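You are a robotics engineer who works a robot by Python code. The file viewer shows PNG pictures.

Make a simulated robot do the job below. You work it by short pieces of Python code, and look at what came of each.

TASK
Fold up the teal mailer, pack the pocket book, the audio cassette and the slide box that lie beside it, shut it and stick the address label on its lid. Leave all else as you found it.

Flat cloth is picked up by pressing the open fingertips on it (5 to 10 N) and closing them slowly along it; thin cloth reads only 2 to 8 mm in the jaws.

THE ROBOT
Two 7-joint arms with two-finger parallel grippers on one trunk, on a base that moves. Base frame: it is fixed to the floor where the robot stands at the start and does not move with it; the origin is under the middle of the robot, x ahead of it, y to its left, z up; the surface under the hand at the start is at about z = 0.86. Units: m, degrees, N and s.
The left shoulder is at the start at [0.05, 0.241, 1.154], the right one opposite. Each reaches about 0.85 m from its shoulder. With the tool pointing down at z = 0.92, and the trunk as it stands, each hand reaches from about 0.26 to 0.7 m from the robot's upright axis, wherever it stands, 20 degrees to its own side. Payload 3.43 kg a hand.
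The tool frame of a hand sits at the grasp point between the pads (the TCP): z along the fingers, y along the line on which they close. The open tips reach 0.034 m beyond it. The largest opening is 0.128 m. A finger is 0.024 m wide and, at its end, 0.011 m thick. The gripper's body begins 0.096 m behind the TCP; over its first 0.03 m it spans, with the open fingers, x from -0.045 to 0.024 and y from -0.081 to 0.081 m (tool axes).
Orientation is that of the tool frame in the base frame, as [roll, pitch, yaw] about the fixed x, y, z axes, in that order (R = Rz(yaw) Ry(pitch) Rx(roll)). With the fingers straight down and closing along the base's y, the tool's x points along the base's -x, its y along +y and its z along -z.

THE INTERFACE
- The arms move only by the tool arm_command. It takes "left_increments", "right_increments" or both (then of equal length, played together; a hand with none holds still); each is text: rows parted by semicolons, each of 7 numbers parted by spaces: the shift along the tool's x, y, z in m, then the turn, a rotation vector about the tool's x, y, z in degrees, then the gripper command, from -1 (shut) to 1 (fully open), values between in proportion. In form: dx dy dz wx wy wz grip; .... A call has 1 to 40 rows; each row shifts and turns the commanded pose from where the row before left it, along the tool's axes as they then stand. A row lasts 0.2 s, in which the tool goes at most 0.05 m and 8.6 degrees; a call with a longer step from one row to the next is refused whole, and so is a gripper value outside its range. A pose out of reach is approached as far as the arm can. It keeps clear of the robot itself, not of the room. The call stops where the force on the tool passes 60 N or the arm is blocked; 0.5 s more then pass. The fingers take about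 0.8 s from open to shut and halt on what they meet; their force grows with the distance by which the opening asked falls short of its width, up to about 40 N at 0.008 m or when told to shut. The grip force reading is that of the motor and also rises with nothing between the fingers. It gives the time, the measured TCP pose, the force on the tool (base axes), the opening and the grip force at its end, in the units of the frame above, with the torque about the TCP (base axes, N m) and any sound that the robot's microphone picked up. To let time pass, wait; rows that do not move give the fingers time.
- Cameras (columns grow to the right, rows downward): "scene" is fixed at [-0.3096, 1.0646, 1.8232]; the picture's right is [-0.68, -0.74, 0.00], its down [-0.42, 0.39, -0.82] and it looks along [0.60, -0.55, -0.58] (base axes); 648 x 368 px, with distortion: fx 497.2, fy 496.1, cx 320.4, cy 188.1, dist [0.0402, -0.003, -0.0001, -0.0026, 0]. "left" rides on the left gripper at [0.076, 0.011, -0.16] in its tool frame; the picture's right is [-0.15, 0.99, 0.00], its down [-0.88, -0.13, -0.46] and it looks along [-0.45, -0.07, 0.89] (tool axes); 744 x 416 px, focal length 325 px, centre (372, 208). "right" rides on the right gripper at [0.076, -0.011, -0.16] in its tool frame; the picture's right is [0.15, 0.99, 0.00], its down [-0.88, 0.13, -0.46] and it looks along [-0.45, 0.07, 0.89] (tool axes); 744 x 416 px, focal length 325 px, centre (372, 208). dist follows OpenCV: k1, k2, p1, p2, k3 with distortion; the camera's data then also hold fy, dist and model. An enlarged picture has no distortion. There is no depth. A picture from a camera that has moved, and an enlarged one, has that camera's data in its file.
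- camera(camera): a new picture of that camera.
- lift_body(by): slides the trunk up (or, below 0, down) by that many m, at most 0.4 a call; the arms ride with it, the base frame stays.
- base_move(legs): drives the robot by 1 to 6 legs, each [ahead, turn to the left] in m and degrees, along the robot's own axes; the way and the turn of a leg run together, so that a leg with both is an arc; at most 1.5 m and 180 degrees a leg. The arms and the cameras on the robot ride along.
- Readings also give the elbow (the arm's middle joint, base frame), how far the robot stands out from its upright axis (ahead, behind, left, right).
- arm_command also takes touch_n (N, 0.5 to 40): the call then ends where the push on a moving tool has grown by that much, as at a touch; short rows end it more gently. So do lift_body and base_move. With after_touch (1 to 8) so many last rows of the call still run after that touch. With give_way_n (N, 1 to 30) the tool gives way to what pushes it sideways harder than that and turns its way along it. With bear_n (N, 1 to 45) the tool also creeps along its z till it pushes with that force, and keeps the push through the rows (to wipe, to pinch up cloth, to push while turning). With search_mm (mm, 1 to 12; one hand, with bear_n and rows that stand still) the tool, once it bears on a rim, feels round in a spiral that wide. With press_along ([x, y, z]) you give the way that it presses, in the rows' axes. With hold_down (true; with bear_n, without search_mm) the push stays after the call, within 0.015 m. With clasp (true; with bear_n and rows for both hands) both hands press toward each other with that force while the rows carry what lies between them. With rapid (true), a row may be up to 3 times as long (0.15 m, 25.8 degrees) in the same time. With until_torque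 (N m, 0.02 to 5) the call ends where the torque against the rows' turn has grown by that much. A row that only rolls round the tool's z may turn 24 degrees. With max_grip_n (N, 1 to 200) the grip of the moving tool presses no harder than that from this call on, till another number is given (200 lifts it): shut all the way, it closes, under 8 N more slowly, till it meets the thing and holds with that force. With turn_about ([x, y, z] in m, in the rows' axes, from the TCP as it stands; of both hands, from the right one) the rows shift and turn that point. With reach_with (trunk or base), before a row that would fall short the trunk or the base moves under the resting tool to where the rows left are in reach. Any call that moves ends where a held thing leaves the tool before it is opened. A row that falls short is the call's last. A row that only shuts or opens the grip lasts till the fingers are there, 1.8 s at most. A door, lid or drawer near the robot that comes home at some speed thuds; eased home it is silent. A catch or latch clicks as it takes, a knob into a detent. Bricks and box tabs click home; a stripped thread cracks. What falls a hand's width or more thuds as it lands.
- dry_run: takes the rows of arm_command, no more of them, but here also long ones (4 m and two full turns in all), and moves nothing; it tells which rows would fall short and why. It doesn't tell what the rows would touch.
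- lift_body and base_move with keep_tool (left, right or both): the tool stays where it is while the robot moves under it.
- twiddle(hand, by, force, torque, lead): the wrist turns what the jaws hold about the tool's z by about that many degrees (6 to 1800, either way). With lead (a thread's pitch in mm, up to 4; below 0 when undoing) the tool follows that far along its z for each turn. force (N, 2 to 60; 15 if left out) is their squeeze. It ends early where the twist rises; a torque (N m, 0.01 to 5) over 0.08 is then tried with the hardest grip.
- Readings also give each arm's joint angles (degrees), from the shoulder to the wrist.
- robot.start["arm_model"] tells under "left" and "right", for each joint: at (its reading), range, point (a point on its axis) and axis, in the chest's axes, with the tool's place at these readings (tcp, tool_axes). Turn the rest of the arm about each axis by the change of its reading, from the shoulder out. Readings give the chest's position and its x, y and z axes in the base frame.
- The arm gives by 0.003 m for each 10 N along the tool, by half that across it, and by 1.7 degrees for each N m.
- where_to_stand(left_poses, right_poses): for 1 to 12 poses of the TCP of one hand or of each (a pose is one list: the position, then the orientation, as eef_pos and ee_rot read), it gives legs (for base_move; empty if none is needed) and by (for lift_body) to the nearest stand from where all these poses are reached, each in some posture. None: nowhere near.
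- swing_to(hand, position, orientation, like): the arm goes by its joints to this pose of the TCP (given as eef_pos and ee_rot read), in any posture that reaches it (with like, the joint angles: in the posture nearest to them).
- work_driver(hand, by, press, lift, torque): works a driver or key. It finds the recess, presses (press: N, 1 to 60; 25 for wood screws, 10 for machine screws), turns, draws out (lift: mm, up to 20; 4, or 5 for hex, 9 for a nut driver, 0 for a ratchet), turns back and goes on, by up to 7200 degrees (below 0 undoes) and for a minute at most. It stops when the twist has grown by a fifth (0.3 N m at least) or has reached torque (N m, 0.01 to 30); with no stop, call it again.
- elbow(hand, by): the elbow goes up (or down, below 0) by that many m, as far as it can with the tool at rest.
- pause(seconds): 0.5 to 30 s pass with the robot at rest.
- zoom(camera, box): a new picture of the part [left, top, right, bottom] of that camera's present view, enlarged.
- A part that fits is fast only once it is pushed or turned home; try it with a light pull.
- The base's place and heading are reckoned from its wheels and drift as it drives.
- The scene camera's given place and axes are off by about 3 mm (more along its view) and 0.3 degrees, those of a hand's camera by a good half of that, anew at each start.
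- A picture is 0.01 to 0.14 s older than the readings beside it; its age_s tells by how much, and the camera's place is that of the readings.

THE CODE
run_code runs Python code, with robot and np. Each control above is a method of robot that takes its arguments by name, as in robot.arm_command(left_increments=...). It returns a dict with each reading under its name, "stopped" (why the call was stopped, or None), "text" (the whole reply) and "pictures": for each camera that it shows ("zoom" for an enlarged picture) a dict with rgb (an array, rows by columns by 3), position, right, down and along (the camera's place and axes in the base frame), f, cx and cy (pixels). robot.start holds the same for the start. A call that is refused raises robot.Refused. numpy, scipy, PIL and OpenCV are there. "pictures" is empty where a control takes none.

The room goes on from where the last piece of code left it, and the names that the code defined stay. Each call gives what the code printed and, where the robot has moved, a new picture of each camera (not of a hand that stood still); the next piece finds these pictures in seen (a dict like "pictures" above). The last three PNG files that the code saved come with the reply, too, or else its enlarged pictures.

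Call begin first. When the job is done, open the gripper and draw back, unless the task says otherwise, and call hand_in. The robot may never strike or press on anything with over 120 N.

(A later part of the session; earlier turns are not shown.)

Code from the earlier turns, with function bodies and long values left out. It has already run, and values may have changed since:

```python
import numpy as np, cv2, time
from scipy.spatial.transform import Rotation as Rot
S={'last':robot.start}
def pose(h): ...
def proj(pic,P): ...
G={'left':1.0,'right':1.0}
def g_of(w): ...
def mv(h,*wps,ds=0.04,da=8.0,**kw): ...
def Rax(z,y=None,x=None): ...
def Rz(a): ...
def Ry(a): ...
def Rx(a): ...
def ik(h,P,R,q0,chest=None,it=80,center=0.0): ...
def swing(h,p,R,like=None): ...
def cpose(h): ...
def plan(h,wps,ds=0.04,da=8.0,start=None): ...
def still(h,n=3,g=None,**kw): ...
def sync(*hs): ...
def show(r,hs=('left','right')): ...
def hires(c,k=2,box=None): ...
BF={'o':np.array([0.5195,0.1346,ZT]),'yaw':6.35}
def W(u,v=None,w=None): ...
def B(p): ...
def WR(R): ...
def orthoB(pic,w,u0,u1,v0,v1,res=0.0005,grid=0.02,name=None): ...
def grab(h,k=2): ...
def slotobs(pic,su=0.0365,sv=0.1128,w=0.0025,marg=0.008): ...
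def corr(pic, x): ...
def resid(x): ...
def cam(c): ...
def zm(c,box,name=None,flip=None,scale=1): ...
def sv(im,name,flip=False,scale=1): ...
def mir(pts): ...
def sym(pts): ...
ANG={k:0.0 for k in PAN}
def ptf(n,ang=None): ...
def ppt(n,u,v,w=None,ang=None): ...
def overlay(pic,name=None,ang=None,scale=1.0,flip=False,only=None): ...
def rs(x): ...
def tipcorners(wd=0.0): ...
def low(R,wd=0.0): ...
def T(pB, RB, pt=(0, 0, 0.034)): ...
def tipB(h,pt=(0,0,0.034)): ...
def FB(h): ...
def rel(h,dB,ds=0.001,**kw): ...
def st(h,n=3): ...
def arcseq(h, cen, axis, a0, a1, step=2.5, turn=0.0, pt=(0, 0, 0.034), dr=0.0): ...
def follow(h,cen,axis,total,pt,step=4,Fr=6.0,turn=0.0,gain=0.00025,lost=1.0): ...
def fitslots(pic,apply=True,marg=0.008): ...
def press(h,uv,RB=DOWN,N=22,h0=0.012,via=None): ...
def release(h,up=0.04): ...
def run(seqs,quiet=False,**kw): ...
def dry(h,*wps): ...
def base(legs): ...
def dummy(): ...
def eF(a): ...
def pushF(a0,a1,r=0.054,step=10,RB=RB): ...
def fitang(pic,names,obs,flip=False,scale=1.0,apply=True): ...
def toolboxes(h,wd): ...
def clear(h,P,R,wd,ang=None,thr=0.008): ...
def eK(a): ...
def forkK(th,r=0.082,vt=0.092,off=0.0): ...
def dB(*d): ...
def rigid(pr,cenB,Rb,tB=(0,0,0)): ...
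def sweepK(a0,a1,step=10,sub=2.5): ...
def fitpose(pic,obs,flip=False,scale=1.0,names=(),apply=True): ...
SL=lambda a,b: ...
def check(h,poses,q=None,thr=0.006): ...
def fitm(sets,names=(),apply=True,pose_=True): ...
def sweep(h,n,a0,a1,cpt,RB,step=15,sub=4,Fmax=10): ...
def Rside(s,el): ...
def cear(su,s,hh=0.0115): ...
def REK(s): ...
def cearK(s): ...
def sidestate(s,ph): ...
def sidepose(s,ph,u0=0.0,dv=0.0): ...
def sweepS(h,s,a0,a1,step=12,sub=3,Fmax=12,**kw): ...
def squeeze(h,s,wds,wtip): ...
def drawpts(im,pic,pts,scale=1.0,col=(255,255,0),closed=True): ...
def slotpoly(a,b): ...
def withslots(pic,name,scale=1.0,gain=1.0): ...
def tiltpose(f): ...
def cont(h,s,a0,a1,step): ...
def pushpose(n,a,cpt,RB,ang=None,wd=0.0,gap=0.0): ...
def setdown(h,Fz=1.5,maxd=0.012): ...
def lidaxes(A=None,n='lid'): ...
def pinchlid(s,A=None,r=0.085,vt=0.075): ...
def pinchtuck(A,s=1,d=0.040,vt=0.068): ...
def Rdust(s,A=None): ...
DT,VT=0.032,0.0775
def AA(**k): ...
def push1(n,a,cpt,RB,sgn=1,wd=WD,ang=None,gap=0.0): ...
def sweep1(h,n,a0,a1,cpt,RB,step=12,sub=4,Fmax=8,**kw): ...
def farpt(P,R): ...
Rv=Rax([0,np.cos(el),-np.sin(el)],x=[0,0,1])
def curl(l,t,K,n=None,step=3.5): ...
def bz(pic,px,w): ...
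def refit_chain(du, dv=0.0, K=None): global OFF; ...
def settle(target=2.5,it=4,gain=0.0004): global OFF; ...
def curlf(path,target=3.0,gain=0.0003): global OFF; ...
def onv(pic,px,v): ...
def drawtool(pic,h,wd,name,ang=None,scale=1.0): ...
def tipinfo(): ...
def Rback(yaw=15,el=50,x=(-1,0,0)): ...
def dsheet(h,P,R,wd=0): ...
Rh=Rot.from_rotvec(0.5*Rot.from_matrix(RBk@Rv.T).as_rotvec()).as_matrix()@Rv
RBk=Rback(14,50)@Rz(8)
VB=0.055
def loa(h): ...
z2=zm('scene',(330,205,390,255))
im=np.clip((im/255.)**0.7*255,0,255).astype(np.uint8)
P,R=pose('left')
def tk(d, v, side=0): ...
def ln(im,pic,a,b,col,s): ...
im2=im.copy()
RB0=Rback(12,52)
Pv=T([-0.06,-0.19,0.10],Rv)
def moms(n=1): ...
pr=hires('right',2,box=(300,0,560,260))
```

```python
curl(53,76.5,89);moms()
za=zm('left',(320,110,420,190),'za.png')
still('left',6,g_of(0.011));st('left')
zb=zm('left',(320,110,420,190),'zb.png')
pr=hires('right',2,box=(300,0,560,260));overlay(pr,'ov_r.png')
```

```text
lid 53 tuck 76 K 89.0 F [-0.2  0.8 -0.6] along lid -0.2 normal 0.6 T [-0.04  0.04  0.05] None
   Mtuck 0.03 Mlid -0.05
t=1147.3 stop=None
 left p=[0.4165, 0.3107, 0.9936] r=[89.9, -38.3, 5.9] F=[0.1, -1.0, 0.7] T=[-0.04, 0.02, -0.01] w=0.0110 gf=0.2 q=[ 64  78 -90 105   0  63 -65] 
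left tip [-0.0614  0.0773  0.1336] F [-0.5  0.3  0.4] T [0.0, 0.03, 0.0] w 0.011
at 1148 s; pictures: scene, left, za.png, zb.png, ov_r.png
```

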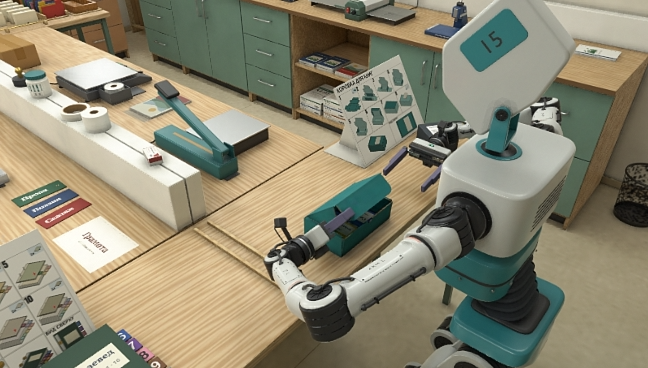

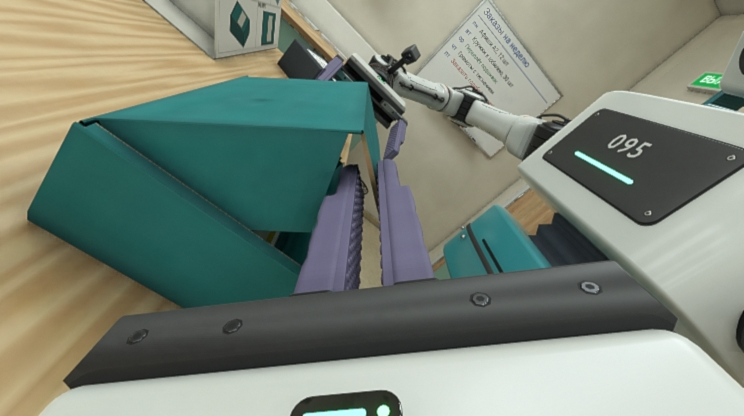

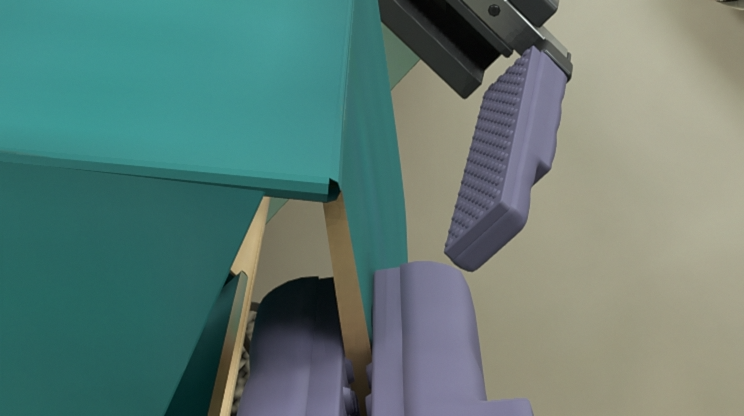

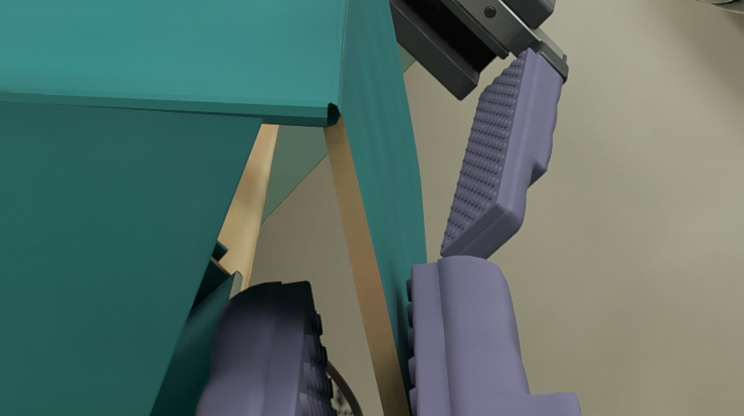

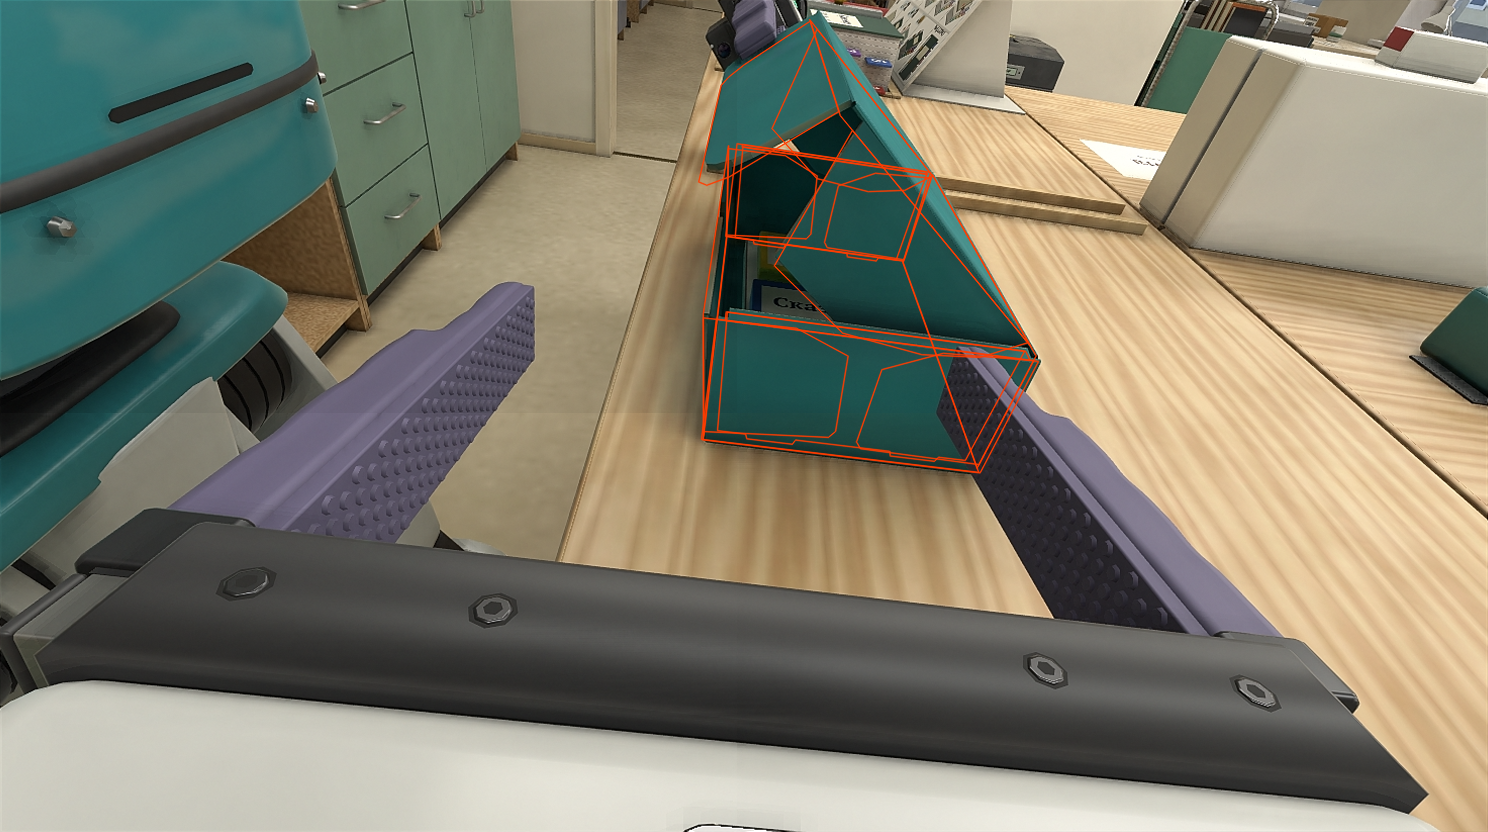

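```python
P,R=pose('left')
def dcrease(pic,ypx,P,R,vt):
    ds=np.arange(0.02,0.055,0.0001)
    ys=np.array([proj(pic,P+R@[d,0,0.034-(0.108-vt)])[0][1] for d in ds]);return ds[np.argmin(abs(ys-ypx))]
d0=dcrease(za,190,P,R,VT);d1=dcrease(zb,116,P,R,VT);print(d0,d1,d1-d0+0.032)
DOFF=0.032-d0
fitm([(pr,False,1,[('lid',(0.273,-0.108),(852,103)),('tuck',(0.336,-0.085),(708,168)),('lid',(0.273,0.108),(818,15))])],names=('lid','tuck'),pose_=False,apply=False)
```

```text
0.0364999999999999 0.044099999999999855 0.039599999999999955
[ 0.      0.     -0.0002] {'lid': 50.6, 'tuck': 77.4} res mm [ 0.4  0.3 -0.8  0.4 -0.6 -1.6  0.   0.  -0. ]
at 1148 s; pictures: none, as the robot has not moved
```

```python
ANG.update(lid=50.3,tuck=76);DT=0.0385;VT=0.080;OFF=np.array([0.0005,0,-0.0005])
P,R=pinchtuck(ANG,1,DT,VT);P=P+dB(*OFF)
Pc,Rc=cpose('left');print((P-Pc)@Rc*1000,Rot.from_matrix(Rc.T@R).as_rotvec(degrees=True))
mv('left',(P,R),quiet=True);run({'left':[(P,R,G['left'])]*3},quiet=True)
zb=zm('left',(320,110,420,190),'zb.png')
run({'left':[(P,R,-1)]*6},quiet=True);st('left');moms()
zc=zm('left',(320,110,420,190),'zc.png')
```

```text
[-0.9304  4.4539 -2.5   ] [-0.   0.  -3.2]
left tip [-0.0625  0.0793  0.136 ] F [ 1.9 -0.3 -0.1] T [0.1, 0.13, 0.09] w 0.0016
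   Mtuck 0.07 Mlid 0.23
at 1152 s; pictures: scene, left, zb.png, zc.png
```

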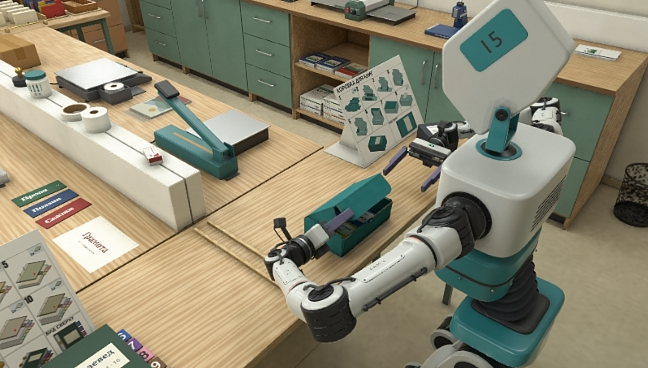

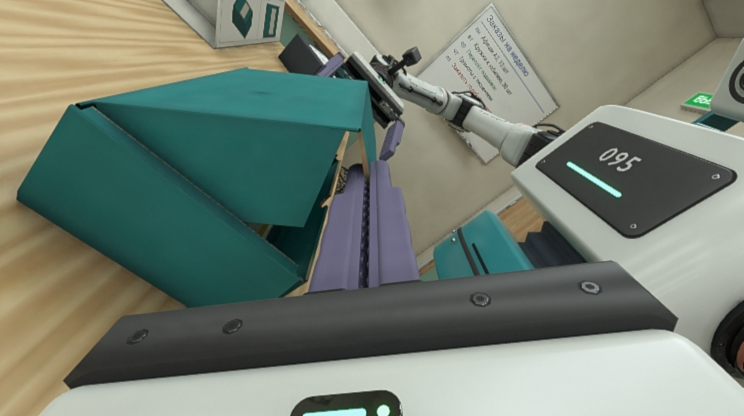

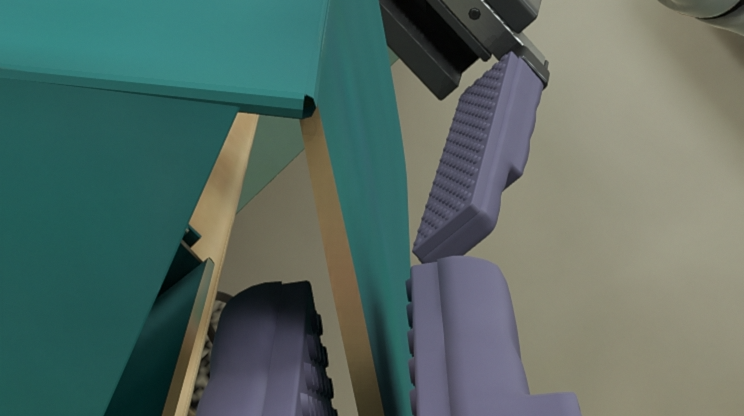

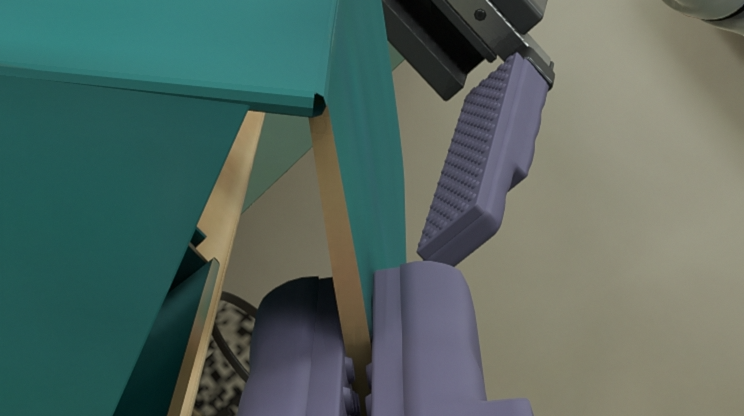

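```python
P,R=pose('left')
d=dcrease(zc,104,P,R,VT)+DOFF;print(d)
if abs(d-0.038)>0.001:
    Pc,Rc=cpose('left')
    run({'left':[(Pc,Rc,g_of(0.011))]*6},quiet=True)
    Pn=Pc+Rc@[d-0.038,-0.001,0]
    run({'left':[(Pn,Rc,g_of(0.011))]*4},quiet=True)
    run({'left':[(Pn,Rc,-1)]*6},quiet=True);st('left');moms()
    zc=zm('left',(320,110,420,190),'zc.png')
pr=hires('right',2,box=(300,0,560,260));overlay(pr,'ov_r.png')
```

```text
0.037799999999999966
at 1152 s; pictures: ov_r.png
```

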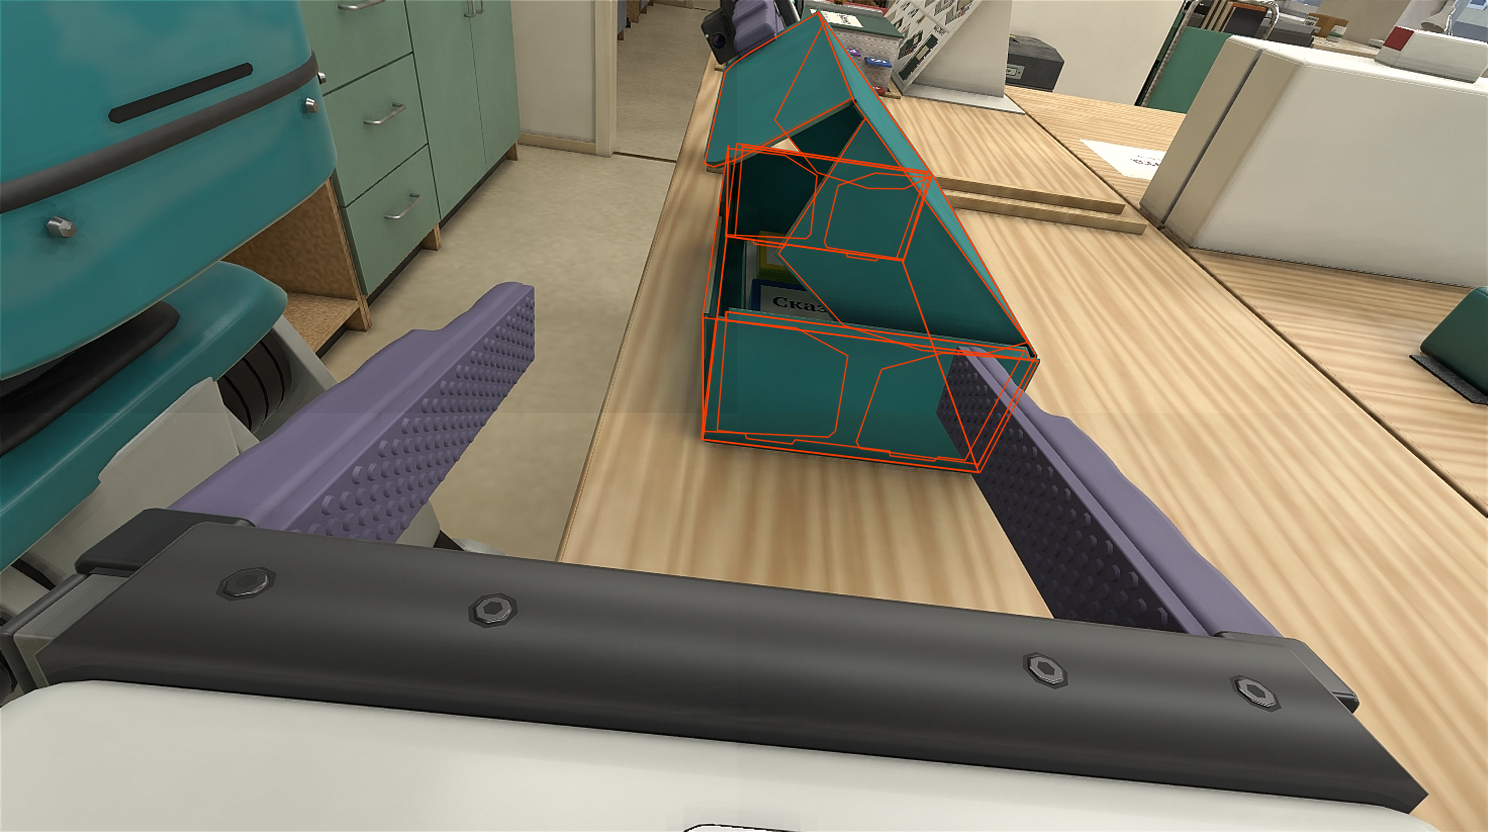

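```python
P,R=pose('left')
d0=dcrease(zc,190,P,R,0.0775);DOFF=0.032-d0
d=dcrease(zc,104,P,R,VT)+DOFF;print(d0,d)
if abs(d-0.038)>0.001:
    Pc,Rc=cpose('left')
    run({'left':[(Pc,Rc,g_of(0.011))]*6},quiet=True)
    Pn=Pc+Rc@[d-0.038,-0.001,0]
    run({'left':[(Pn,Rc,g_of(0.011))]*4},quiet=True)
    run({'left':[(Pn,Rc,-1)]*6},quiet=True);st('left');moms()
    zc=zm('left',(320,110,420,190),'zc.png')
P,R=pose('left')
for y in (104,115,125,135): print(y,round(dcrease(zc,y,P,R,VT)+DOFF,4))
```

```text
0.034299999999999914 0.03999999999999995
left tip [-0.0609  0.0789  0.1365] F [-0.6 -0.   0.6] T [0.02, 0.02, 0.02] w 0.0017
   Mtuck 0.05 Mlid 0.06
104 0.0409
115 0.0398
125 0.0388
135 0.0378
at 1157 s; pictures: scene, zc.png
```

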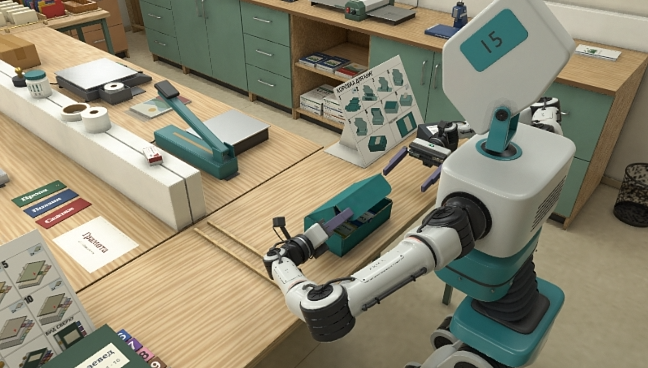

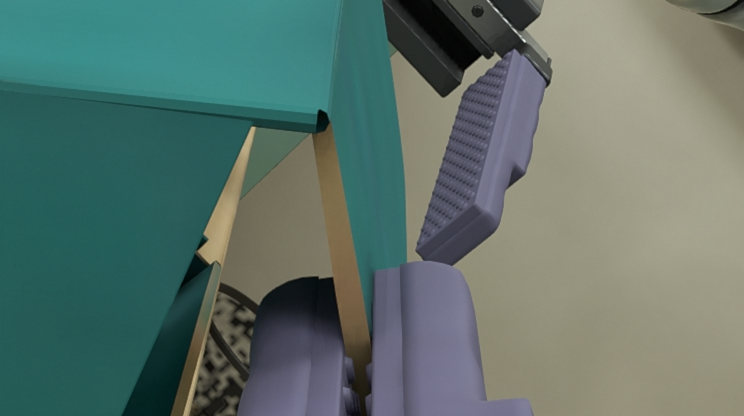

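```python
DT=0.0385
refit_chain(0,0,K=89)
for l,t in ((60,99.5),(61,99.5),(62,99.5),(63,99.5),(64,99.5),(65,99.5),(66,99.5)):
    A=AA(lid=l,tuck=t);P,R=pinchtuck(A,1,DT,VT);print(l,ppt('tuck',0.336,0,None,A).round(4),clear('left',P,R,0.003,A,0.004))
for x in ((53,82,89),(56,88,89),(58.5,94,89),(60.5,98,89),(61.5,99.5,89)):
    curl(*x);moms()
tipinfo()
zm('right',(320,70,420,170),'z.png');zm('scene',(325,205,385,255),'zs.png');zm('left',(320,110,420,190),'zc.png')
```

```text
lid 49.6 tuck 76.7 OFF mm [ 1.6  0.  -1.4]
60 [-0.0677  0.      0.0811] {'tip+/tuck': -0.0, 'tip-/tuck': 0.0, 'tip-/dL': -1.7}
61 [-0.0678  0.      0.0787] {'tip+/tuck': -0.0, 'tip-/tuck': 0.0, 'tip-/dL': -1.7}
62 [-0.068   0.      0.0763] {'tip+/tuck': -0.0, 'tip-/tuck': 0.0, 'tip-/dL': -1.7}
63 [-0.068   0.      0.0739] {'tip+/tuck': -0.0, 'tip-/tuck': 0.0, 'tip-/dL': -1.7}
64 [-0.0681  0.      0.0715] {'tip+/tuck': -0.0, 'tip-/tuck': 0.0, 'tip-/dL': -1.7}
65 [-0.0681  0.      0.069 ] {'tip+/tuck': -0.0, 'tip-/tuck': 0.0, 'tip-/dL': -1.7}
66 [-0.068   0.      0.0666] {'tip+/tuck': -0.0, 'tip-/tuck': 0.0, 'tip-/dL': -1.7, 'tip-/SL': 3.4, 'fin-/SL': 3.3, 'tip-/pL': 3.2, 'fin-/pL': 3.3, 'tip-/IL': 3.2}
lid 53 tuck 82 K 89.0 F [-1.4  0.9  0.3] along lid 1.3 normal 0.6 T [0.08 0.02 0.03] None
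   Mtuck 0.07 Mlid -0.02
lid 56 tuck 88 K 89.0 F [ 0.3 -0.7  0.5] along lid 0.0 normal -0.6 T [0.12 0.03 0.03] None
   Mtuck 0.03 Mlid 0.11
lid 58 tuck 94 K 89.0 F [ 0.4 -0.7 -0.1] along lid -0.4 normal -0.1 T [0.32 0.17 0.02] None
   Mtuck 0.15 Mlid 0.17
lid 60 tuck 98 K 89.0 F [-0.5  0.6  0.2] along lid 0.6 normal 0.1 T [ 0.13  0.08 -0.03] None
   Mtuck 0.10 Mlid 0.09
lid 62 tuck 100 K 89.0 F [ 0.   0.4 -0.4] along lid -0.2 normal 0.3 T [0.28 0.15 0.  ] None
   Mtuck 0.15 Mlid 0.10
   meas tuck tip [-0.0679  0.0799  0.0774]
at 1164 s; pictures: scene, left, z.png, zs.png, zc.png
```

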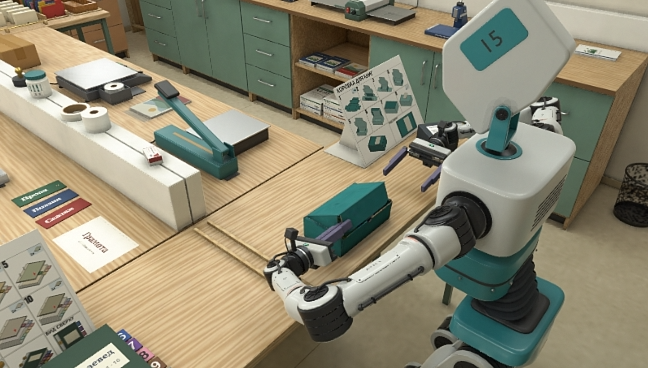

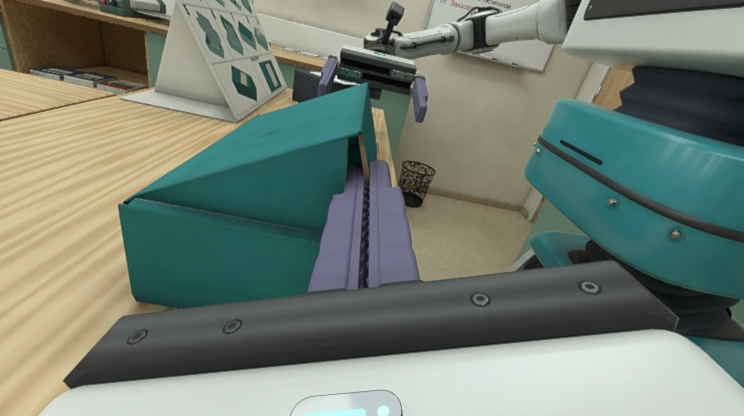

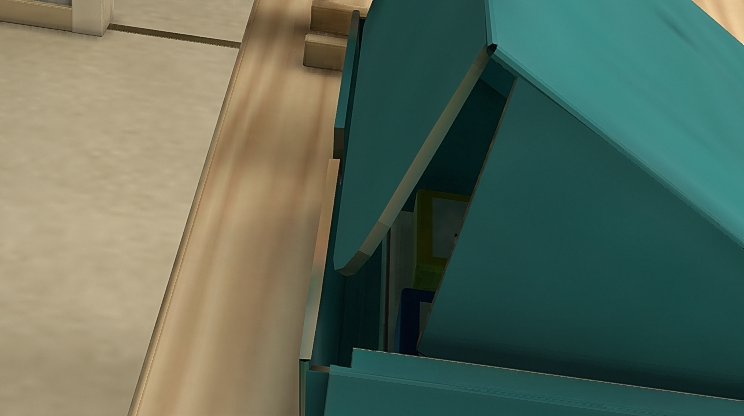

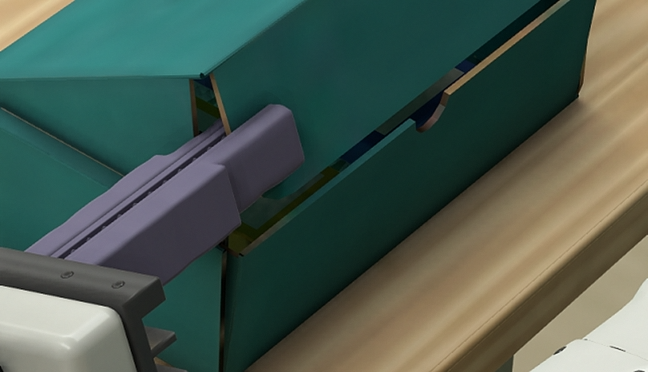

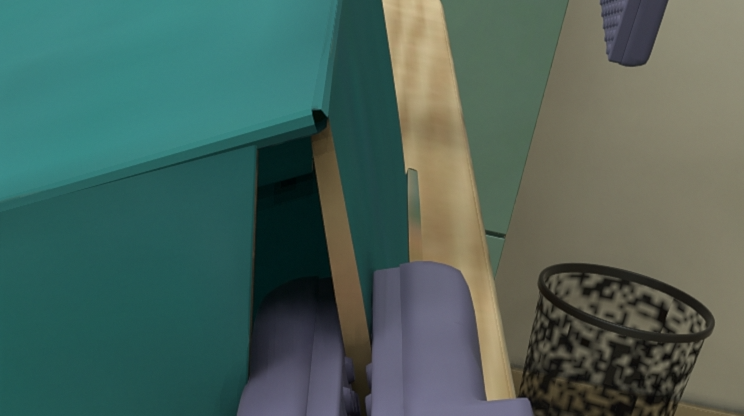

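```python
for l in (63,64.5,65.5,66.5,67.3):
    curl(l,99.3,89);tipinfo()
    if np.linalg.norm(FB('left'))>3.5: break
zm('right',(320,70,420,170),'z.png');zm('scene',(325,205,385,255),'zs.png')
```

```text
lid 63 tuck 99 K 89.0 F [-0.2  1.5 -0.2] along lid 0.1 normal 0.3 T [0.09 0.15 0.01] None
   meas tuck tip [-0.0684  0.0801  0.0738]
lid 64 tuck 99 K 89.0 F [0.5 0.2 0.6] along lid -0.2 normal -0.8 T [ 0.04  0.2  -0.01] None
   meas tuck tip [-0.0681  0.0796  0.0691]
lid 66 tuck 99 K 89.0 F [-1.2 -0.9  0.8] along lid 1.4 normal -0.2 T [ 0.23  0.11 -0.01] None
   meas tuck tip [-0.0684  0.0798  0.0666]
lid 66 tuck 99 K 89.0 F [-0.9  0.2 -0.1] along lid 0.8 normal 0.5 T [0.04 0.22 0.02] None
   meas tuck tip [-0.0689  0.0797  0.0646]
lid 67 tuck 99 K 89.0 F [-0.6  0.6  1.2] along lid 1.1 normal -0.8 T [0.02 0.2  0.01] None
   meas tuck tip [-0.067   0.0796  0.0623]
at 1169 s; pictures: scene, left, z.png, zs.png
```

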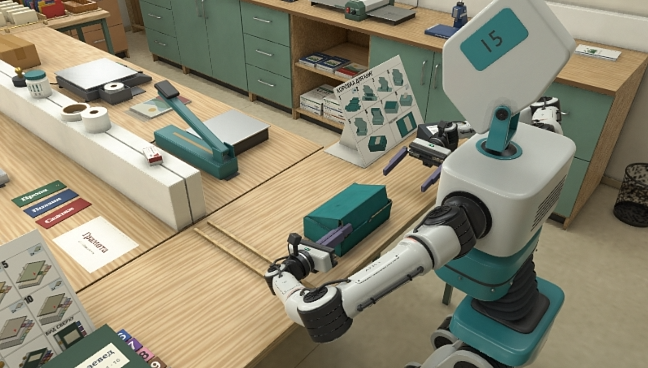

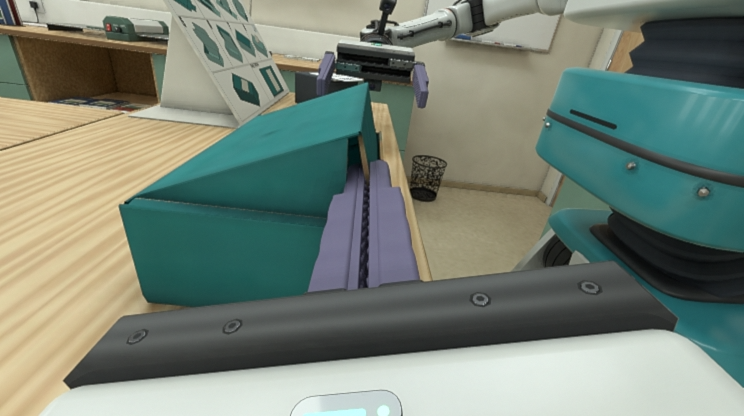

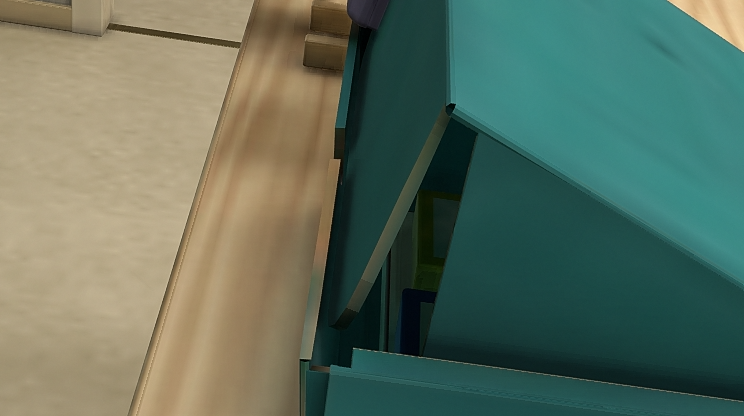

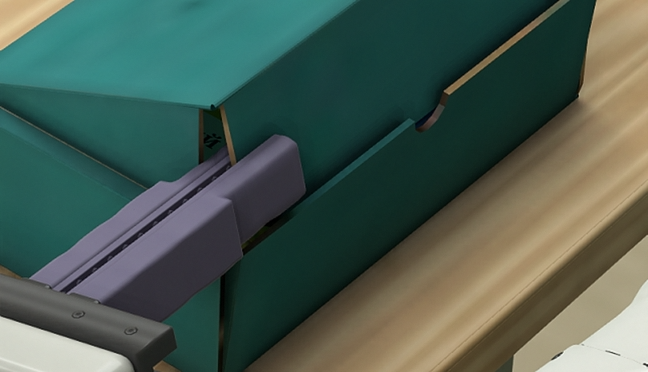

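```python
curl(67.6,97,89);tipinfo()
el=np.radians(50);RP=Rax([0,np.cos(el),-np.sin(el)],x=[0,0,1])
cp=(0.1385+0.112,-0.01)
(Pp,Rp_),A=pushpose('lid',67.6,cp,RP,gap=0.012)
pl_=[('hi',(Pp+dB(0,-0.07,0.04),Rp_),0,ANG),('gap',(Pp,Rp_),0,ANG)]
(Pe,Re),Ae=pushpose('lid',91,cp,RP);check('right',pl_+[('end',(Pe,Re),0,Ae)],thr=0.01)
G['right']=-1
mv('right',pl_[0][1],pl_[1][1],ds=0.025,quiet=True)
(P,R),A=pushpose('lid',67.6,cp,RP,gap=-0.008)
r=mv('right',(P,R),ds=0.002,quiet=True,touch_n=2);still('right',2);st('right');st('left');tipinfo()
print('model contact',B(pushpose('lid',67.6,cp,RP)[0][0]).round(4),'now',B(pose('right')[0]).round(4))
zm('scene',(290,160,410,260),'zs.png')
```

```text
lid 68 tuck 97 K 89.0 F [1.5 0.2 3. ] along lid -0.2 normal -3.4 T [ 0.47  0.03 -0.01] None
   meas tuck tip [-0.0707  0.079   0.0633]
hi [ 119.   43. -109.  112.  -49.   49.  -34.]  {}
gap [ 116.   30. -111.  109.  -54.   39.  -27.]  {}
end [ 113.   29. -118.  114.  -61.   29.  -24.]  {'tip+/lid': -0.4, 'tip-/lid': -0.4}
  (touch)
t=1176.0 stop=None
 right p=[0.4655, 0.1712, 1.0103] r=[-179.8, -39.8, 95.8] F=[-0.2, -0.9, 1.0] T=[0.02, 0.05, -0.05] w=0.0001 gf=30.8 q=[100  33 -95 111 -70  49 -17] 
right tip [-0.0269 -0.0107  0.1242] F [0.1 0.4 0.9] T [0.02, 0.05, 0.01] w 0.0001
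left tip [-0.0643  0.079   0.0868] F [ 0.2 -0.3  2.3] T [0.07, -0.05, 0.0] w 0.0017
   meas tuck tip [-0.0711  0.0791  0.0633]
model contact [-0.0273 -0.0319  0.152 ] now [-0.0268 -0.0325  0.1503]
at 1177 s; pictures: scene, right, zs.png
```

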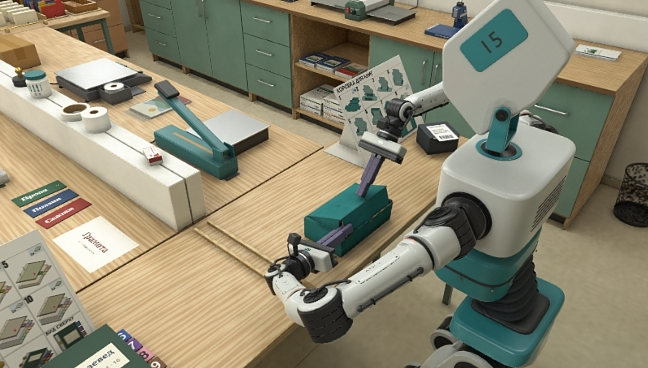

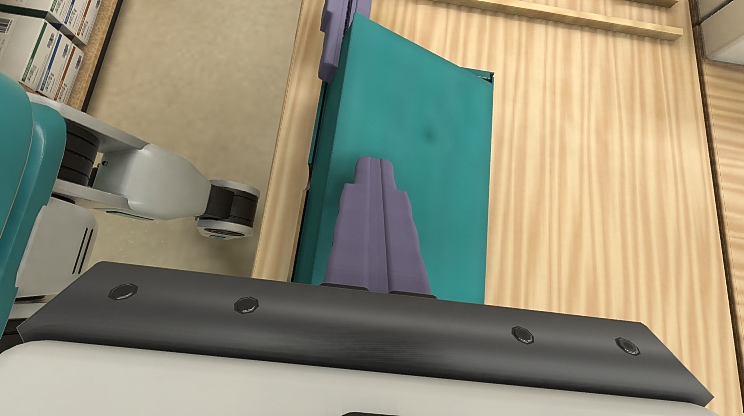

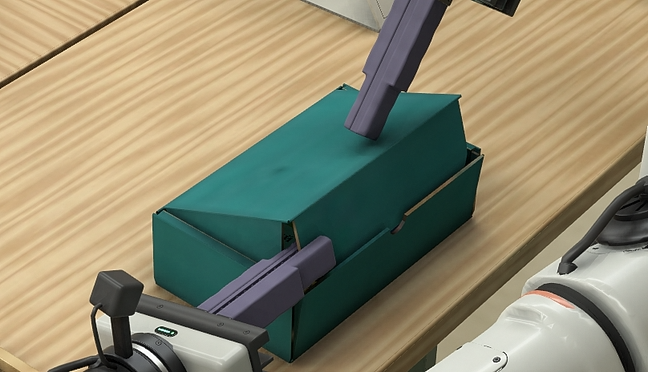

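```python
Pr,Rr=pose('right');Pr=Pr+dB(-0.0006,0,-0.002)
run({'right':[(Pr,Rr,-1)]*3},quiet=True);st('right')
Pc,Rc=cpose('left');Pn=Pc+Rc@[0.002,0.002,0]
run({'left':[(Pc,Rc,g_of(0.008))]*2+[(Pn,Rc,g_of(0.008))]*4},quiet=True);st('left');st('right')
zm('left',(320,110,420,190),'zc.png')
if np.linalg.norm(FB('left'))<3.5:
    mv('left',(Pn+dB(0,0.012,0),Rc),ds=0.004,quiet=True);st('left')
    mv('left',(Pn+dB(0,0.06,0),Rc),ds=0.008,quiet=True);st('left');st('right')
zm('scene',(290,160,410,260),'zs.png')
```

```text
right tip [-0.0271 -0.0107  0.1237] F [ 1.5 -2.2  2.8] T [-0.03, -0.02, 0.01] w 0.0001
left tip [-0.0639  0.0793  0.0868] F [ 0.3  0.2 -4.4] T [0.0, 0.05, 0.01] w 0.0075
right tip [-0.0295 -0.0102  0.1253] F [-0.8 -1.   3. ] T [0.04, 0.04, 0.02] w 0.0001
left tip [-0.0648  0.0903  0.0895] F [ 0.5 -3.5 -2.2] T [0.05, 0.05, -0.04] w 0.0074
left tip [-0.0641  0.1389  0.0895] F [0.1 0.8 0.2] T [0.0, -0.04, -0.02] w 0.0076
right tip [-0.0282 -0.0106  0.1229] F [ 0.2 -0.4  0. ] T [-0.04, 0.03, -0.01] w 0.0001
at 1187 s; pictures: scene, left, zc.png, zs.png
```

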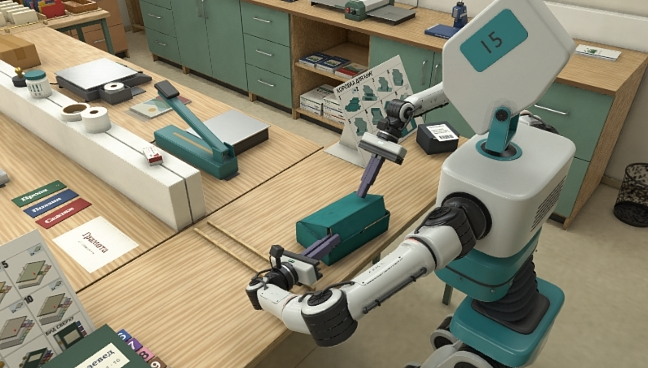

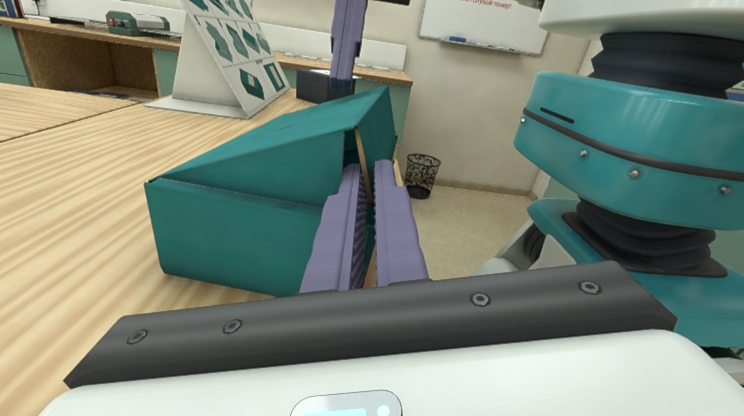

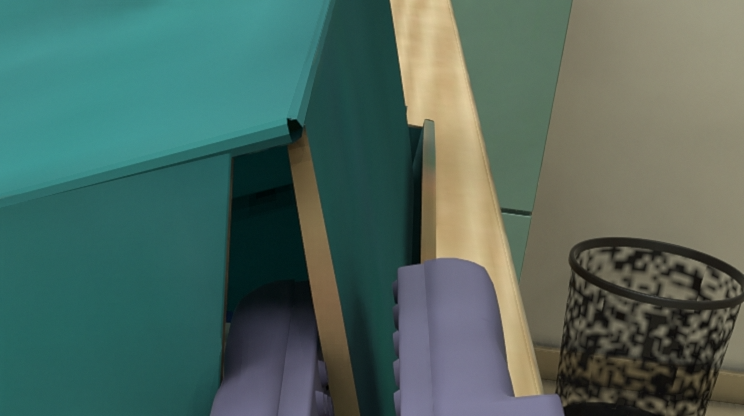

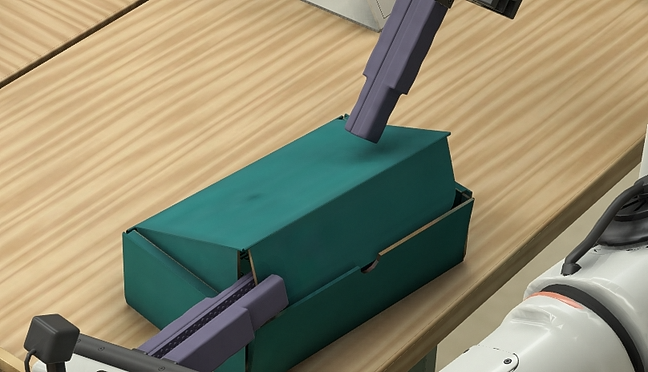

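```python
zs=zm('scene',(280,165,410,275));sv(cv2.resize(zs['rgb'],None,fx=2,fy=2,interpolation=cv2.INTER_CUBIC),'zs.png')
pr=hires('right',2);sv(pr['rgb'],'r.png')
pl=hires('left',2,box=(100,50,500,330));sv(pl['rgb'],'l.png')
```

```text
at 1187 s; pictures: zs.png, r.png, l.png
```

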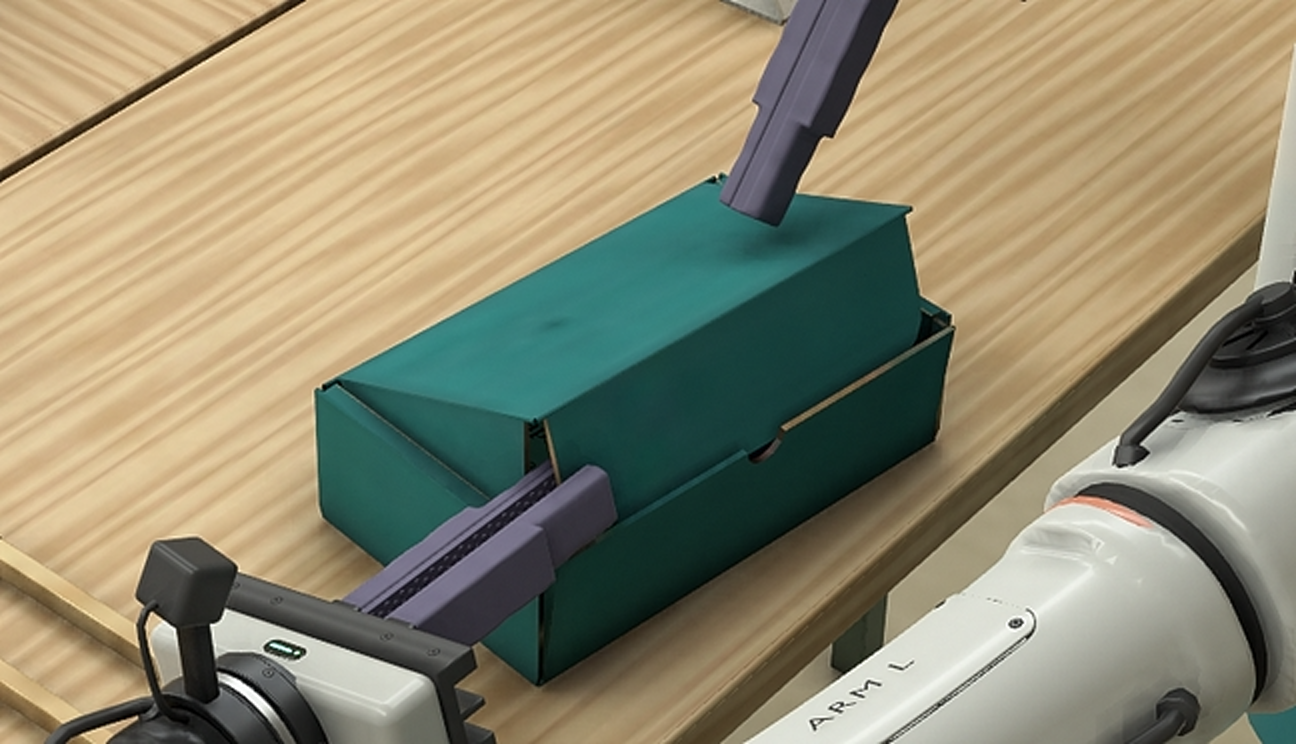

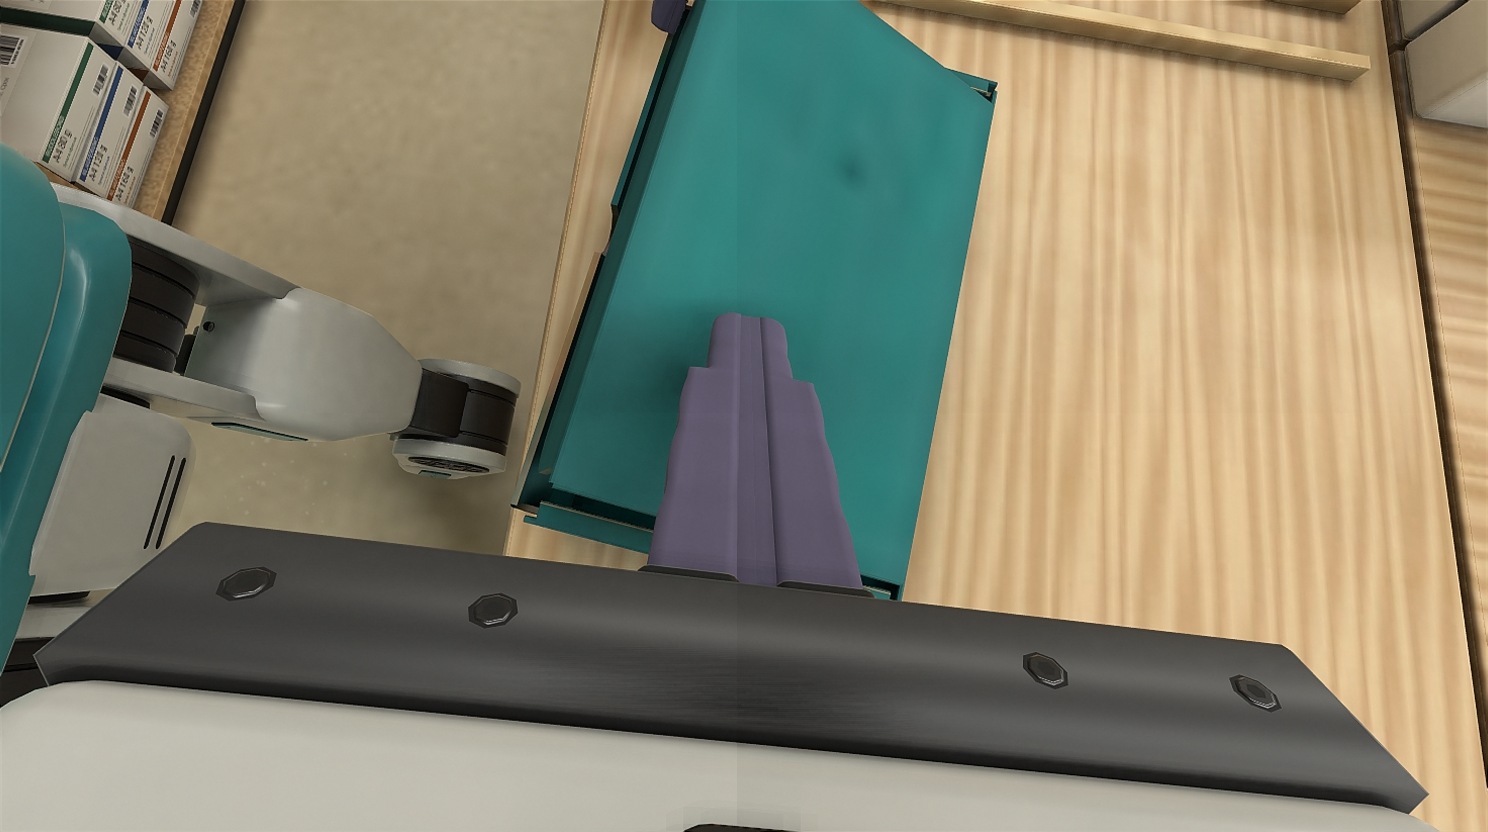

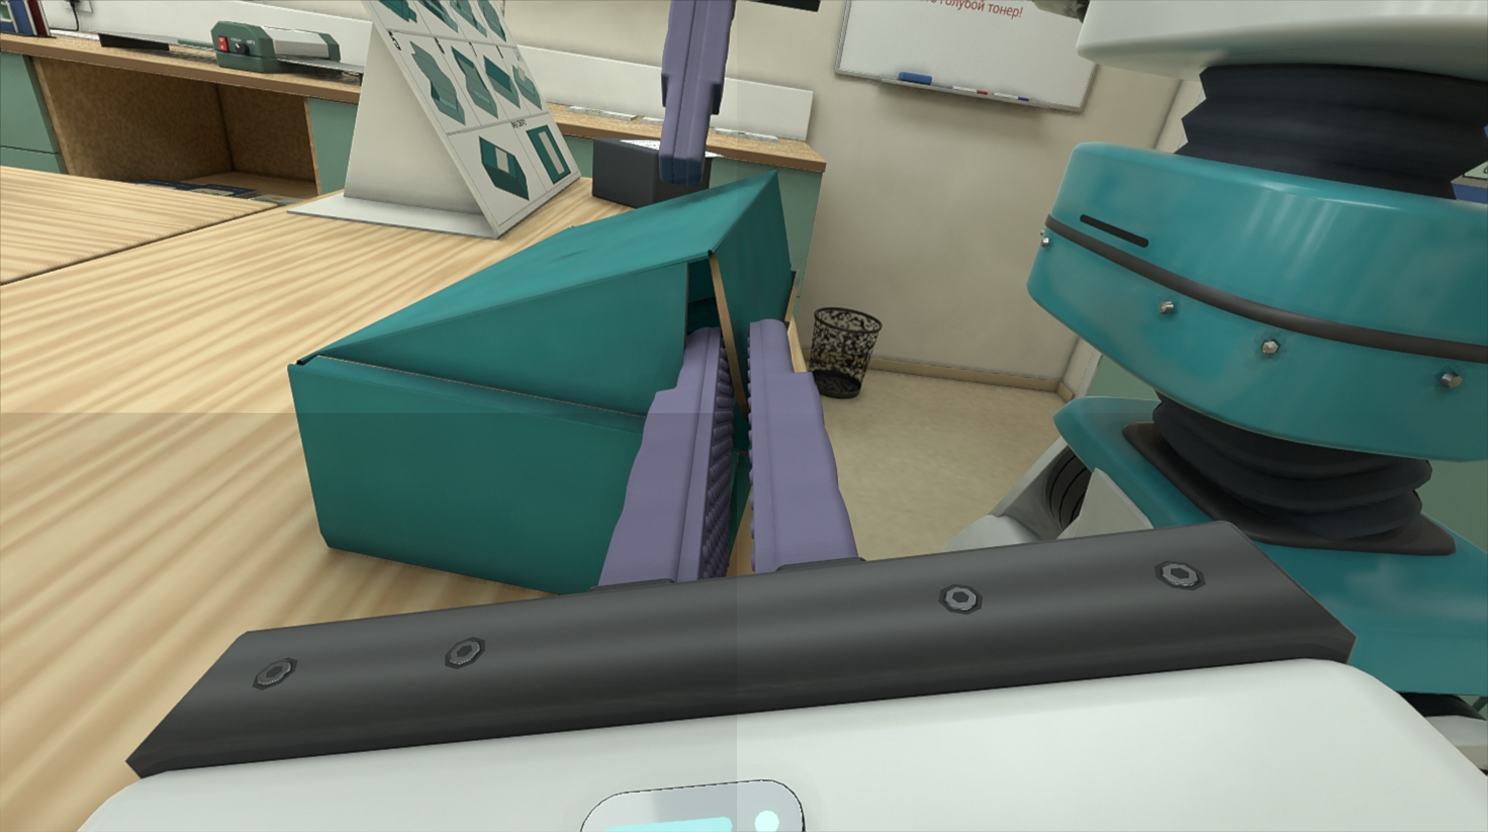

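```python
ANG.update(lid=68.5,tuck=96,K=89)
fitm([(pr,False,1,[('SL',(0.0703,0.188,0),(997,84)),('F',(-0.138,-0.1158),(513,506)),('SR',(-0.0703,-0.188,0),(524,519)),('lid',(0.273,-0.108),(553,487)),('lid',(0.1385,-0.108),(898,583))]),
      (zs,False,2,[('SL',(-0.0703,0.119,0),(541,685)),('SL',(0.0703,0.119,0),(322,520)),('lid',(0.273,0.108),(535,421)),('lid',(0.273,-0.108),(911,208))])],names=('lid',))
print(BF,ANG['lid']);print(tipB('left'),tipB('right'))
overlay(pr,'ov_r.png');drawtool(zs,'left',0.0076,'zs.png',scale=2)
```

```text
[-0.0137  0.0424 -8.0356] {'lid': 67.2} res mm [-0.6 -1.  -0.2 -0.2 -0.7  2.2  0.  -0.6  0.9  0.9 -1.3  2.2 -0.7 -1.1 -0.4 -0.   1.  -0.2]
{'o': array([0.471, 0.247, 0.86 ]), 'yaw': np.float64(-2.1651187704282435)} 67.17346505507375
[-0.0635  0.0884  0.0897] [-0.007  -0.0545  0.1229]
at 1187 s; pictures: ov_r.png, zs.png
```

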